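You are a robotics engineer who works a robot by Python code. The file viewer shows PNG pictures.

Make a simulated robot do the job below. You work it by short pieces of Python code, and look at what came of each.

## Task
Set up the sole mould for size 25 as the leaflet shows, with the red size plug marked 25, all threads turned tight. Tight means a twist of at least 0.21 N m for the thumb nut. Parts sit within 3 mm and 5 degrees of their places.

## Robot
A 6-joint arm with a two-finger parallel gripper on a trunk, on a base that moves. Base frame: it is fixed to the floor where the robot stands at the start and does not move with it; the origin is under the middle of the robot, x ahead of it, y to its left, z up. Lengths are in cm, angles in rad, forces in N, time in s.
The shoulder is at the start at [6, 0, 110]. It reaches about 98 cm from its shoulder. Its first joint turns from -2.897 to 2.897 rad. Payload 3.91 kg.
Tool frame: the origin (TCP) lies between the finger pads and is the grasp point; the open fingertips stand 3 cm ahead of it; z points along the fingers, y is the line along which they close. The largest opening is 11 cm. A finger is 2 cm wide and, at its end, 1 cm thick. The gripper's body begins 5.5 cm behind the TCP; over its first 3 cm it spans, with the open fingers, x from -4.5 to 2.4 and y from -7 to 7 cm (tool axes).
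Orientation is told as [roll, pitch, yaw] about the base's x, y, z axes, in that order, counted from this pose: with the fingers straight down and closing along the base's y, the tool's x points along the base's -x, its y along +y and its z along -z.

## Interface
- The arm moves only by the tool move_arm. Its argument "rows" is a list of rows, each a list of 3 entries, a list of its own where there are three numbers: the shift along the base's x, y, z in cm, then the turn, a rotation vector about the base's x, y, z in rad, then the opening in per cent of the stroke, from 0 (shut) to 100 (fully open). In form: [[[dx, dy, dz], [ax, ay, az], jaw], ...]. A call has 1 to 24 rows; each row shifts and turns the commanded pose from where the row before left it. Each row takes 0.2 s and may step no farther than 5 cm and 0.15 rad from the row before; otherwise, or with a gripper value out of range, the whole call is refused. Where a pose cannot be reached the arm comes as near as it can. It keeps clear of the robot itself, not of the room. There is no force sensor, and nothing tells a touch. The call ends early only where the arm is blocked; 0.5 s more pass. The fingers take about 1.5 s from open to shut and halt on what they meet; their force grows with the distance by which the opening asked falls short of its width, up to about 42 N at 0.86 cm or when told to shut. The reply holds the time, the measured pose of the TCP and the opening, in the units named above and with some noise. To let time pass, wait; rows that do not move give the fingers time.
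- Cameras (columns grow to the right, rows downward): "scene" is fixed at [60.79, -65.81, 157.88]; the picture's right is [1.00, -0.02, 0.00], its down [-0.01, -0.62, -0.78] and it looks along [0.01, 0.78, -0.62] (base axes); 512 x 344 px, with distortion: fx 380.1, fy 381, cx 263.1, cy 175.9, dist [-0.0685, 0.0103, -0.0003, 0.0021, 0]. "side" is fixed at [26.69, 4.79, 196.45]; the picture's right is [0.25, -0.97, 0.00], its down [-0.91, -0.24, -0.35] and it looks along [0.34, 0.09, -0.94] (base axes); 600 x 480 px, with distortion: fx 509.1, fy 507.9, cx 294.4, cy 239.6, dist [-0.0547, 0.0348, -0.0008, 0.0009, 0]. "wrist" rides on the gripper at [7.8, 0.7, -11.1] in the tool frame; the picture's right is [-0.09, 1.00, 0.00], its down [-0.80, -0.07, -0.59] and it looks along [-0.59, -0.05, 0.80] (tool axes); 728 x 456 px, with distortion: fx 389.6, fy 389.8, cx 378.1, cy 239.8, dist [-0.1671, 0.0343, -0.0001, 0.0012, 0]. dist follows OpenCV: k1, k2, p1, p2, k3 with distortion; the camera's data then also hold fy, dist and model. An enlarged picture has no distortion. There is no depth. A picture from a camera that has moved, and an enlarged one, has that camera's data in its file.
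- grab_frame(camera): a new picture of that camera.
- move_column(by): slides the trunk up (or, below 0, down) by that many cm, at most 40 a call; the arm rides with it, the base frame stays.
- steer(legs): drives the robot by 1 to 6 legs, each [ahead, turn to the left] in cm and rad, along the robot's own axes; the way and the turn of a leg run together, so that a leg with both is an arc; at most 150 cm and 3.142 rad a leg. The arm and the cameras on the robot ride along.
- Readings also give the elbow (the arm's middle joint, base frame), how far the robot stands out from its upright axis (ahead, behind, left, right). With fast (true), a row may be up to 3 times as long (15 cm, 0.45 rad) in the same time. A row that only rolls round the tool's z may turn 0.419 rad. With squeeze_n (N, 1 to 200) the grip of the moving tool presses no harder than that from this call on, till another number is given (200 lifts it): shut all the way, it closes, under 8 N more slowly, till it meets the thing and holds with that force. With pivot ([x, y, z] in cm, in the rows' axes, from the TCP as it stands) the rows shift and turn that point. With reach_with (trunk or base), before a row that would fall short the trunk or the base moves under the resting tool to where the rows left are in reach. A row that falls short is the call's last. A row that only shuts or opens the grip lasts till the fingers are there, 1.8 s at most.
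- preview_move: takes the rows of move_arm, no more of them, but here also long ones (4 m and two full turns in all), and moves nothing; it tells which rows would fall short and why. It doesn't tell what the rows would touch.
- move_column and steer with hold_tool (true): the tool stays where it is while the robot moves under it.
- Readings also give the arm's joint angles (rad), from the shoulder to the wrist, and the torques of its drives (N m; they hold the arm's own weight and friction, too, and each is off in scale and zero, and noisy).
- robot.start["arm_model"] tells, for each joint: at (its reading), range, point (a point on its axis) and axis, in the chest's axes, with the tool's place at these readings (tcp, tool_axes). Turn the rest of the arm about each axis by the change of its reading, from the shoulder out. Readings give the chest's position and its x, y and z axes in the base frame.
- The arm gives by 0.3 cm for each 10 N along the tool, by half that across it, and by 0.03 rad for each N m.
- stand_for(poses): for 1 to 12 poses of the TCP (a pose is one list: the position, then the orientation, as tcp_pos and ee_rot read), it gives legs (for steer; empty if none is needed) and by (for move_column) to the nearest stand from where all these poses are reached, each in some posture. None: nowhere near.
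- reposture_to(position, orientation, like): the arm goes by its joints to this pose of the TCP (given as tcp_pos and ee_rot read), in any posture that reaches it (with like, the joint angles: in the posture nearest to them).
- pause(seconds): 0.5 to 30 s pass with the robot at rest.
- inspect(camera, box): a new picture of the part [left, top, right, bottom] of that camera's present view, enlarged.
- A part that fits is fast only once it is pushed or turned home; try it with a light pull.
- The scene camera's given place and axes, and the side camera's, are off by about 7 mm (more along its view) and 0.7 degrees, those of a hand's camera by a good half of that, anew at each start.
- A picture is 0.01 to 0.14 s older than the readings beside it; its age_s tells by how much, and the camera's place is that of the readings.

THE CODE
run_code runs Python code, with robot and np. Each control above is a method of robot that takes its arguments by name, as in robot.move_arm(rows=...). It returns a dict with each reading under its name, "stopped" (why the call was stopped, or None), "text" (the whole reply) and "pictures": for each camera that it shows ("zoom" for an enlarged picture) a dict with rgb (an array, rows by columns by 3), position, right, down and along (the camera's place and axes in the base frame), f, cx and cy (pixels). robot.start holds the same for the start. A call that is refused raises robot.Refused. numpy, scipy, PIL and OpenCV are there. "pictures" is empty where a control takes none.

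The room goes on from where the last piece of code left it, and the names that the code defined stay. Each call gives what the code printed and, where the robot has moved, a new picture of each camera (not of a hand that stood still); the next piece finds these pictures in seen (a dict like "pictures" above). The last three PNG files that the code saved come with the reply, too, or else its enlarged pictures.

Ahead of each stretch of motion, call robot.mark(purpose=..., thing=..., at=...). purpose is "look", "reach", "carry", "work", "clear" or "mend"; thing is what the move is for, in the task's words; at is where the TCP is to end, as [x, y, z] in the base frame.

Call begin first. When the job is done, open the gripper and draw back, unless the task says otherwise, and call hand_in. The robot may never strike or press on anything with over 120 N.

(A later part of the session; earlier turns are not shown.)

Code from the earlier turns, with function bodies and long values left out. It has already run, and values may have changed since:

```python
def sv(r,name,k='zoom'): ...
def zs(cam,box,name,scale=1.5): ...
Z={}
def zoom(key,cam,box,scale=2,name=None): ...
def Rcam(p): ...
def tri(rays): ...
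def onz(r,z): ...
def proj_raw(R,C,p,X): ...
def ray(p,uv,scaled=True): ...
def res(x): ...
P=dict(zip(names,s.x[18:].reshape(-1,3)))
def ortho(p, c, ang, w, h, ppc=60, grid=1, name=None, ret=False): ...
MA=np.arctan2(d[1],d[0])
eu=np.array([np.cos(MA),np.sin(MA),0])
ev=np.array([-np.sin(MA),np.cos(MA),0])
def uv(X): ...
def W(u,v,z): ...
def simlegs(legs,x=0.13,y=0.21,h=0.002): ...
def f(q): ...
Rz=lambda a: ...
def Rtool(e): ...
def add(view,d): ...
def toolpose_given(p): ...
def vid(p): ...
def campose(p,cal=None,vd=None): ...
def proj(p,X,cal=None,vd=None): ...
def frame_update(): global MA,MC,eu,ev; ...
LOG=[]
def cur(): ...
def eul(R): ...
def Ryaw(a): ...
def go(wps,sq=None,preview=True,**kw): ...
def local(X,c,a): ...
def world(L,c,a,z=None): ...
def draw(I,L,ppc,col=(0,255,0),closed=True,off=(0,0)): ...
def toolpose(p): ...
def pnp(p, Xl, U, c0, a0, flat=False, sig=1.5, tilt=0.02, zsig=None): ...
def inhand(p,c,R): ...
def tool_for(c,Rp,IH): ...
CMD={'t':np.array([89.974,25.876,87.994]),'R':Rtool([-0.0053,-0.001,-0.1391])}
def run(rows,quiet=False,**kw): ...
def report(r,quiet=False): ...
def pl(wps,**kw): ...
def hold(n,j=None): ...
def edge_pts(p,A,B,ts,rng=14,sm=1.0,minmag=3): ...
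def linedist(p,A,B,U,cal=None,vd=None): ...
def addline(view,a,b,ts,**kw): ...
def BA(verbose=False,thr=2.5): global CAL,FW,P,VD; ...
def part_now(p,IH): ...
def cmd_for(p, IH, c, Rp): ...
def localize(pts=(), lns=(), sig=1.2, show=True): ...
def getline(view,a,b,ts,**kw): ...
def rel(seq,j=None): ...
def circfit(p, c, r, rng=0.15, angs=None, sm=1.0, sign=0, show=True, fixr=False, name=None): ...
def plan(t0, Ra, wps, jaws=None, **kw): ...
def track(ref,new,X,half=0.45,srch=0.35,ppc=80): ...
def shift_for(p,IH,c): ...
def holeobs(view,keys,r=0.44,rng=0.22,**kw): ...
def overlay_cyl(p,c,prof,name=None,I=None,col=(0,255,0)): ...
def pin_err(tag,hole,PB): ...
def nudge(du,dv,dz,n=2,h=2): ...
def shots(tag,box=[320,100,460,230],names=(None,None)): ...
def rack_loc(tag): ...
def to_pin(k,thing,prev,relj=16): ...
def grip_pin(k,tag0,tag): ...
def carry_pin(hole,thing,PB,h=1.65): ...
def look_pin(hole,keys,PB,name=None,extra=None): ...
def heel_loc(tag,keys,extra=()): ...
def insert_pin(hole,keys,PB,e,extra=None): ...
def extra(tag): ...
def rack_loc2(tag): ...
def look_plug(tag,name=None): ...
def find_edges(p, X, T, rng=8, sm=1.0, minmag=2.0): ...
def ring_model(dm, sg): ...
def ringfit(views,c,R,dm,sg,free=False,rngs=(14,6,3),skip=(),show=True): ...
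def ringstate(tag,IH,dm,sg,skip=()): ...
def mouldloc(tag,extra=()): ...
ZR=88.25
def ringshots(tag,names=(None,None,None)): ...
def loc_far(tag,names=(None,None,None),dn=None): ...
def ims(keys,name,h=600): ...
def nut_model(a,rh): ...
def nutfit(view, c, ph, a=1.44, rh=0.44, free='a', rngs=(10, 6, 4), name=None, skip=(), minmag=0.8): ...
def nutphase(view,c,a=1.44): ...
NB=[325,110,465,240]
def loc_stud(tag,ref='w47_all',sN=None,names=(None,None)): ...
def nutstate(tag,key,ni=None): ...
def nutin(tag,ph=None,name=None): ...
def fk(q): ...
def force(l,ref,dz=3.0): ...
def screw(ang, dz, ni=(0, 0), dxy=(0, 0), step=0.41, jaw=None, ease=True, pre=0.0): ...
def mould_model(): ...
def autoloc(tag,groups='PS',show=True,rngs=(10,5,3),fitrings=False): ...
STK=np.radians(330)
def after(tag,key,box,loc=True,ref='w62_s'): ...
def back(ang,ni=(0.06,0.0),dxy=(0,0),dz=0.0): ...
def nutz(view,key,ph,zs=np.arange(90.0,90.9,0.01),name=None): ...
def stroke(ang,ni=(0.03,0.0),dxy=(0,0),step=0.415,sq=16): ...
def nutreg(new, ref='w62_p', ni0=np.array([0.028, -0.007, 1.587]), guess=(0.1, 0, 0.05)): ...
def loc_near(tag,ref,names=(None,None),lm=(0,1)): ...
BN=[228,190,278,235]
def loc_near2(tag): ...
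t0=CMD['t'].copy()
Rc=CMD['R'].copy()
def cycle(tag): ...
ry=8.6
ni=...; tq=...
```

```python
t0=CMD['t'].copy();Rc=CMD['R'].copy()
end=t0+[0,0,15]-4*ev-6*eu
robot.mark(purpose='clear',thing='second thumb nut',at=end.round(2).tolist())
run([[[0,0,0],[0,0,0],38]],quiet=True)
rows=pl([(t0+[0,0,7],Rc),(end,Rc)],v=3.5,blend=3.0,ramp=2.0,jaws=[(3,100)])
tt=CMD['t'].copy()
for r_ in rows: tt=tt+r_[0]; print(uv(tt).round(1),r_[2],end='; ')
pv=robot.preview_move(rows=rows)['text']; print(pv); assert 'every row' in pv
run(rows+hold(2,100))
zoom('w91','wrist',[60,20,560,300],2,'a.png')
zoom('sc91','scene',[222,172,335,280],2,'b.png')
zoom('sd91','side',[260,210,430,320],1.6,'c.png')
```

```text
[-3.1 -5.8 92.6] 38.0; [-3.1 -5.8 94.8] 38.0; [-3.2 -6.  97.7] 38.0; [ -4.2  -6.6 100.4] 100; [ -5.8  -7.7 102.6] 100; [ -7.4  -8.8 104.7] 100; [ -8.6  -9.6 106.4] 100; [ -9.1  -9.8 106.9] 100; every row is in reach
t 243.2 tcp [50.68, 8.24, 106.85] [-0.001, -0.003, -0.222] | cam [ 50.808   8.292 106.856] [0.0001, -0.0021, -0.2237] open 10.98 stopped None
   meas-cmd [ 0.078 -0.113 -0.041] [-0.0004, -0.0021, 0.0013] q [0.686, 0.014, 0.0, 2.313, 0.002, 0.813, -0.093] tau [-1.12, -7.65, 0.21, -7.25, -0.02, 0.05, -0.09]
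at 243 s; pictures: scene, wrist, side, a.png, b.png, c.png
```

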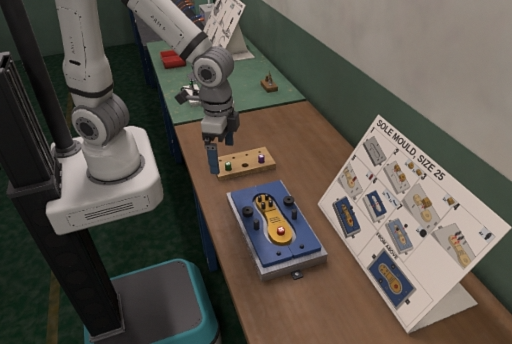

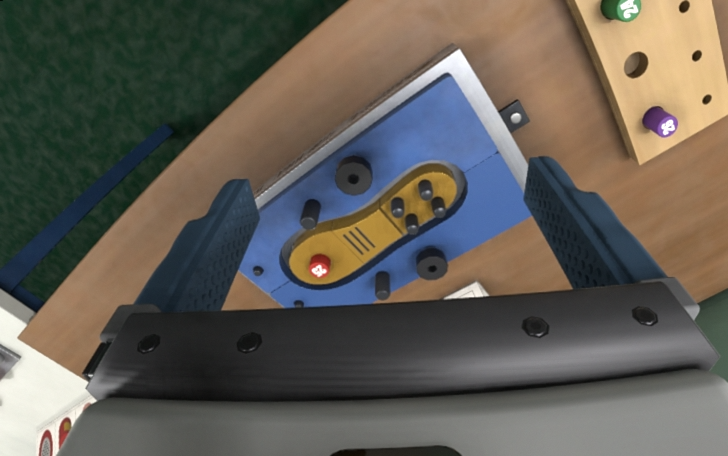

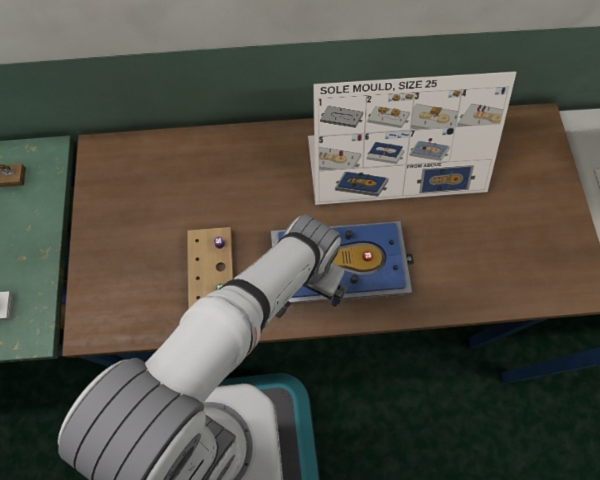

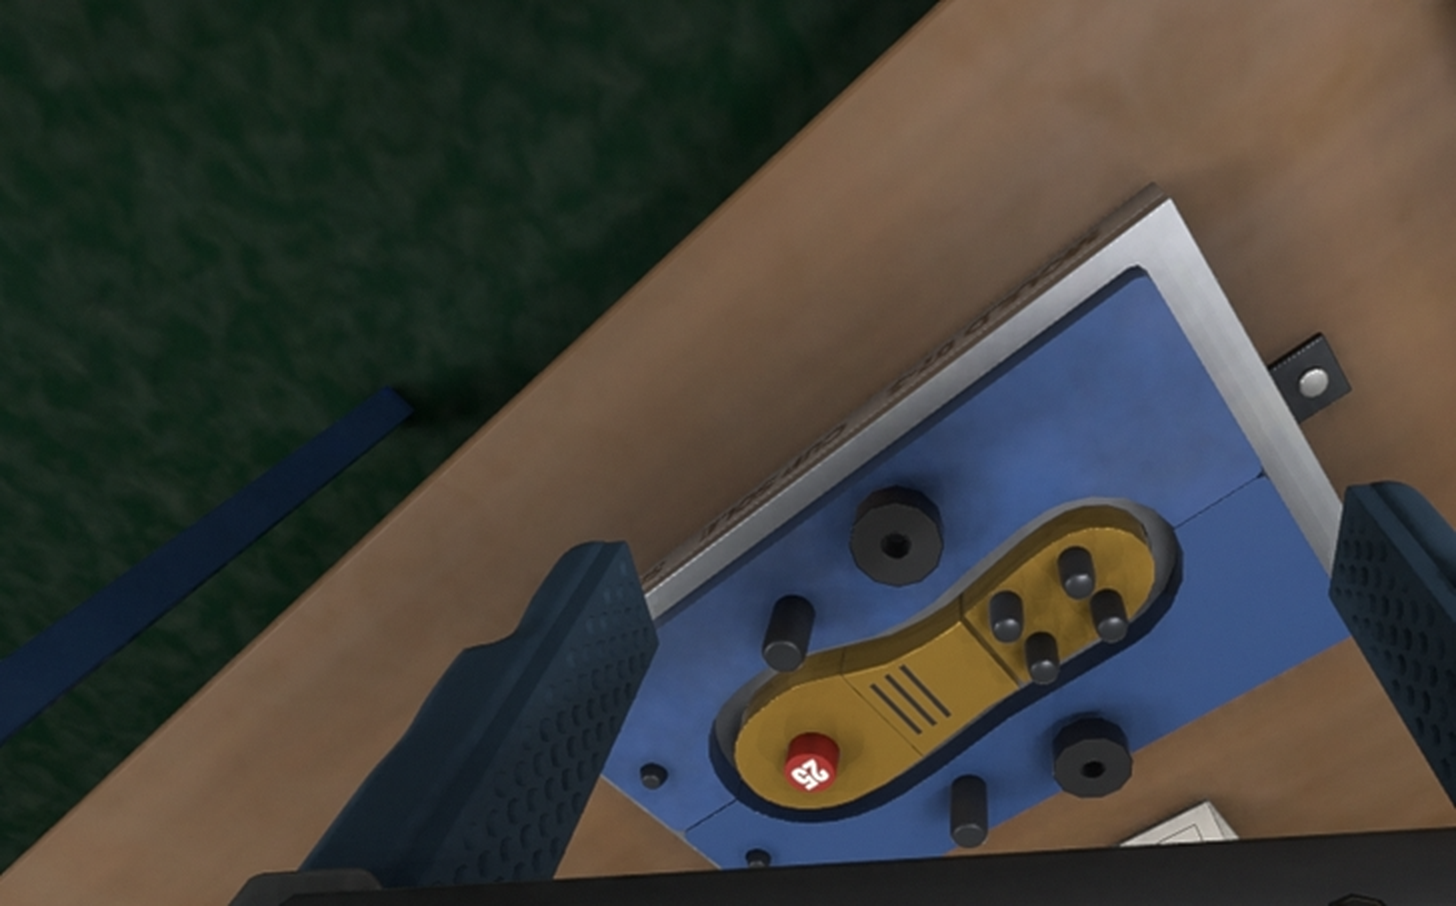

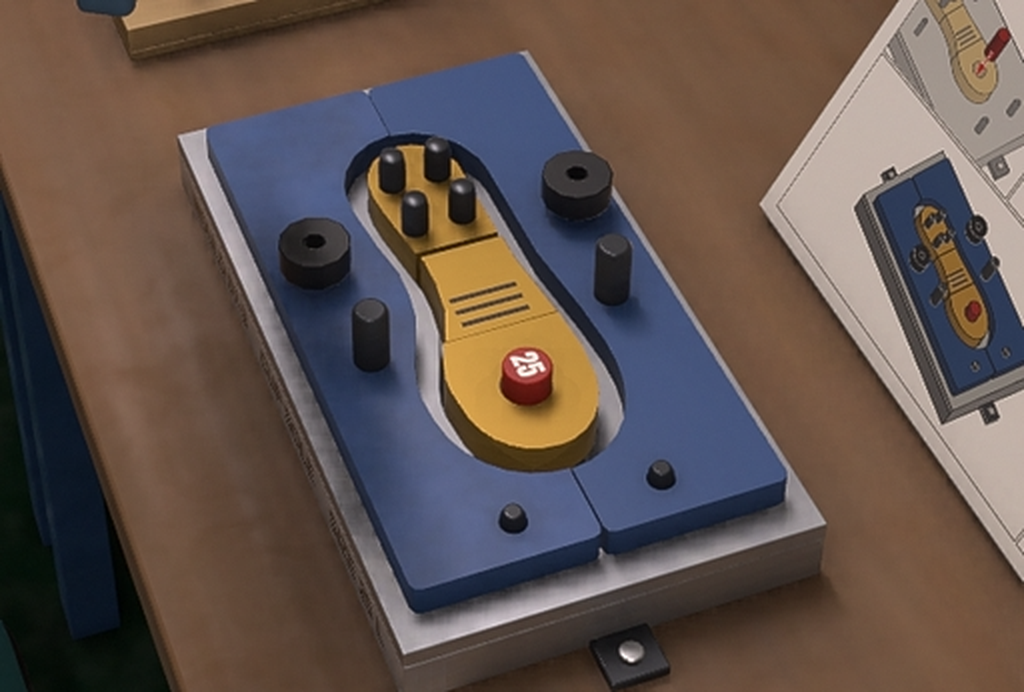

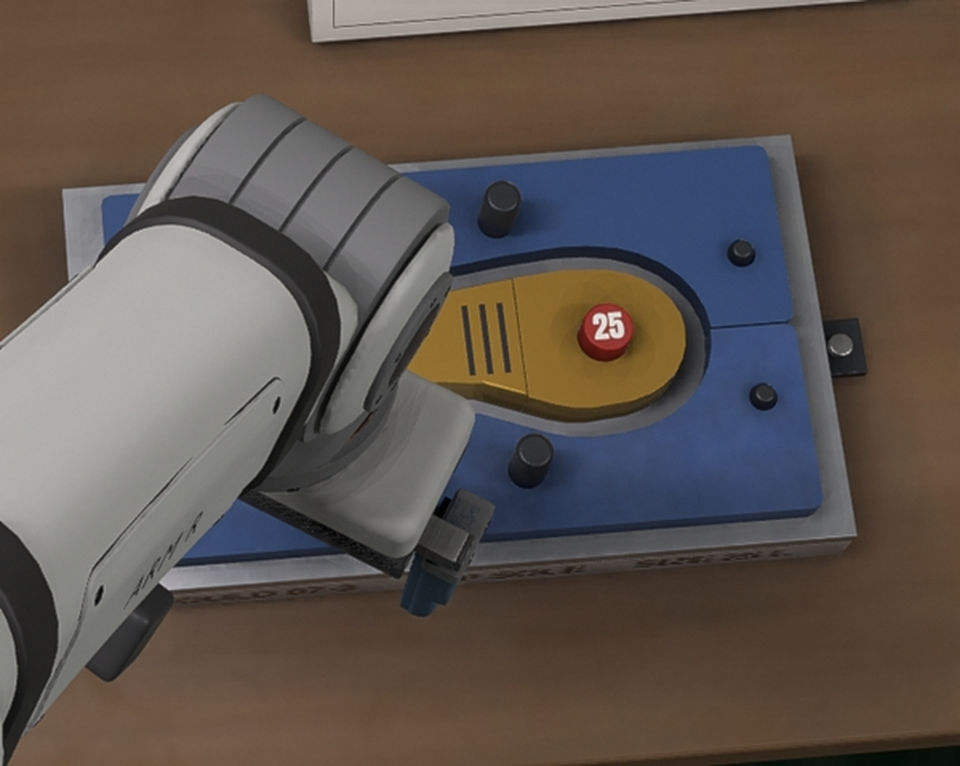

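```python
zoom('fF','scene',[276,190,302,212],2);zoom('fN','scene',[235,202,261,224],2)
for v,k,ph in (('fF','sF',15.3),('fN','sN',28.0)):
    c,ph_,a,rh=nutfit(v,np.r_[P[k][:2],90.17],np.radians(ph),free='a',rngs=(10,6,4),minmag=0.3)
    print(k,'top z',nutz(v,k,ph_%(np.pi/6)),'off axis',(c-P[k])[:2].round(3))
ims(['fN','fF'],'a.png',520)
zoom('lfa','side',[412,162,482,197],1.6,'b.png')
zoom('w92','wrist',[240,120,490,310],2)
ortho(Z['w92'],W(0,0,ZR),MA,32,19,36,grid=0,name='c.png');
```

```text
nut [67.485  7.834 90.17 ] uv [-3.005  5.798] flat 15.45 a 1.427 rh 0.435 n 69 med res 0.48
sF top z 90.08 off axis [ 0.01  -0.002]
nut [56.54   4.021 90.17 ] uv [-3.003 -5.792] flat 28.04 a 1.425 rh 0.439 n 71 med res 0.34
sN top z 90.15 off axis [ 0.007 -0.016]
at 243 s; pictures: a.png, b.png, c.png
```

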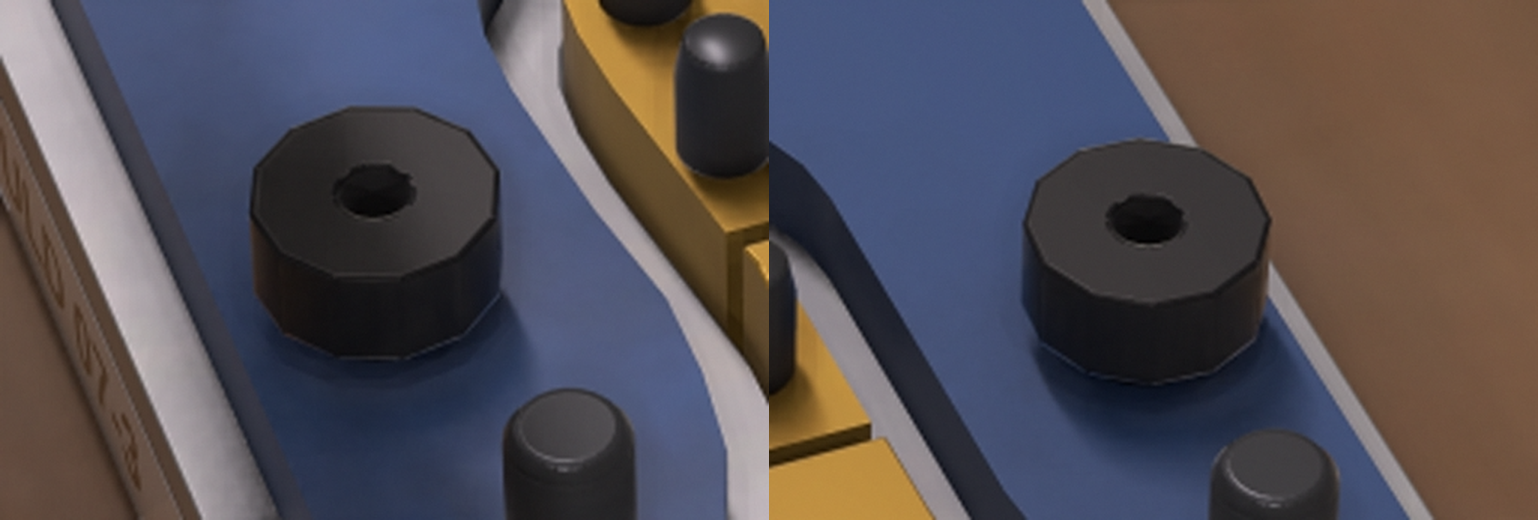

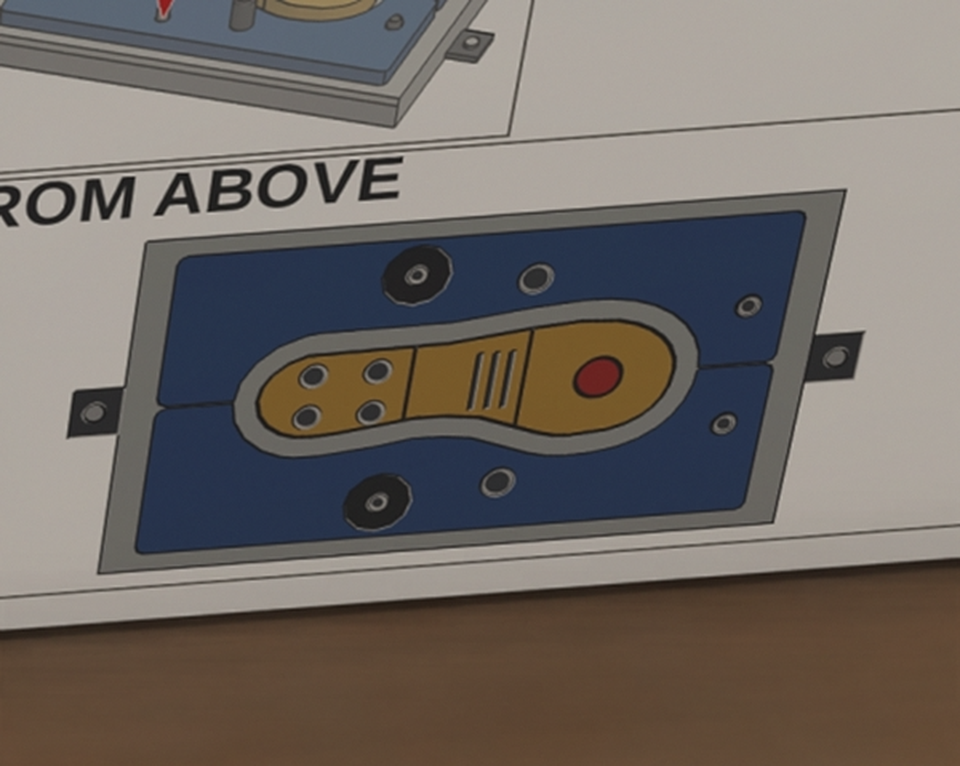

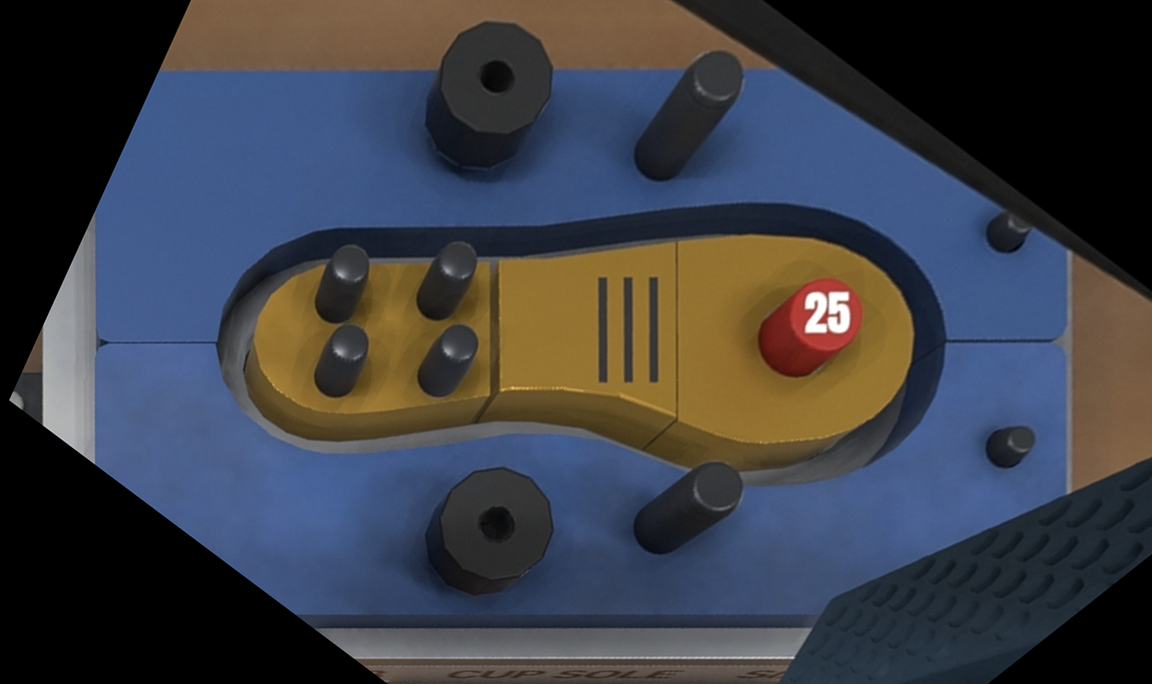

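Request:
hand_in()

```text
Handed in.
```

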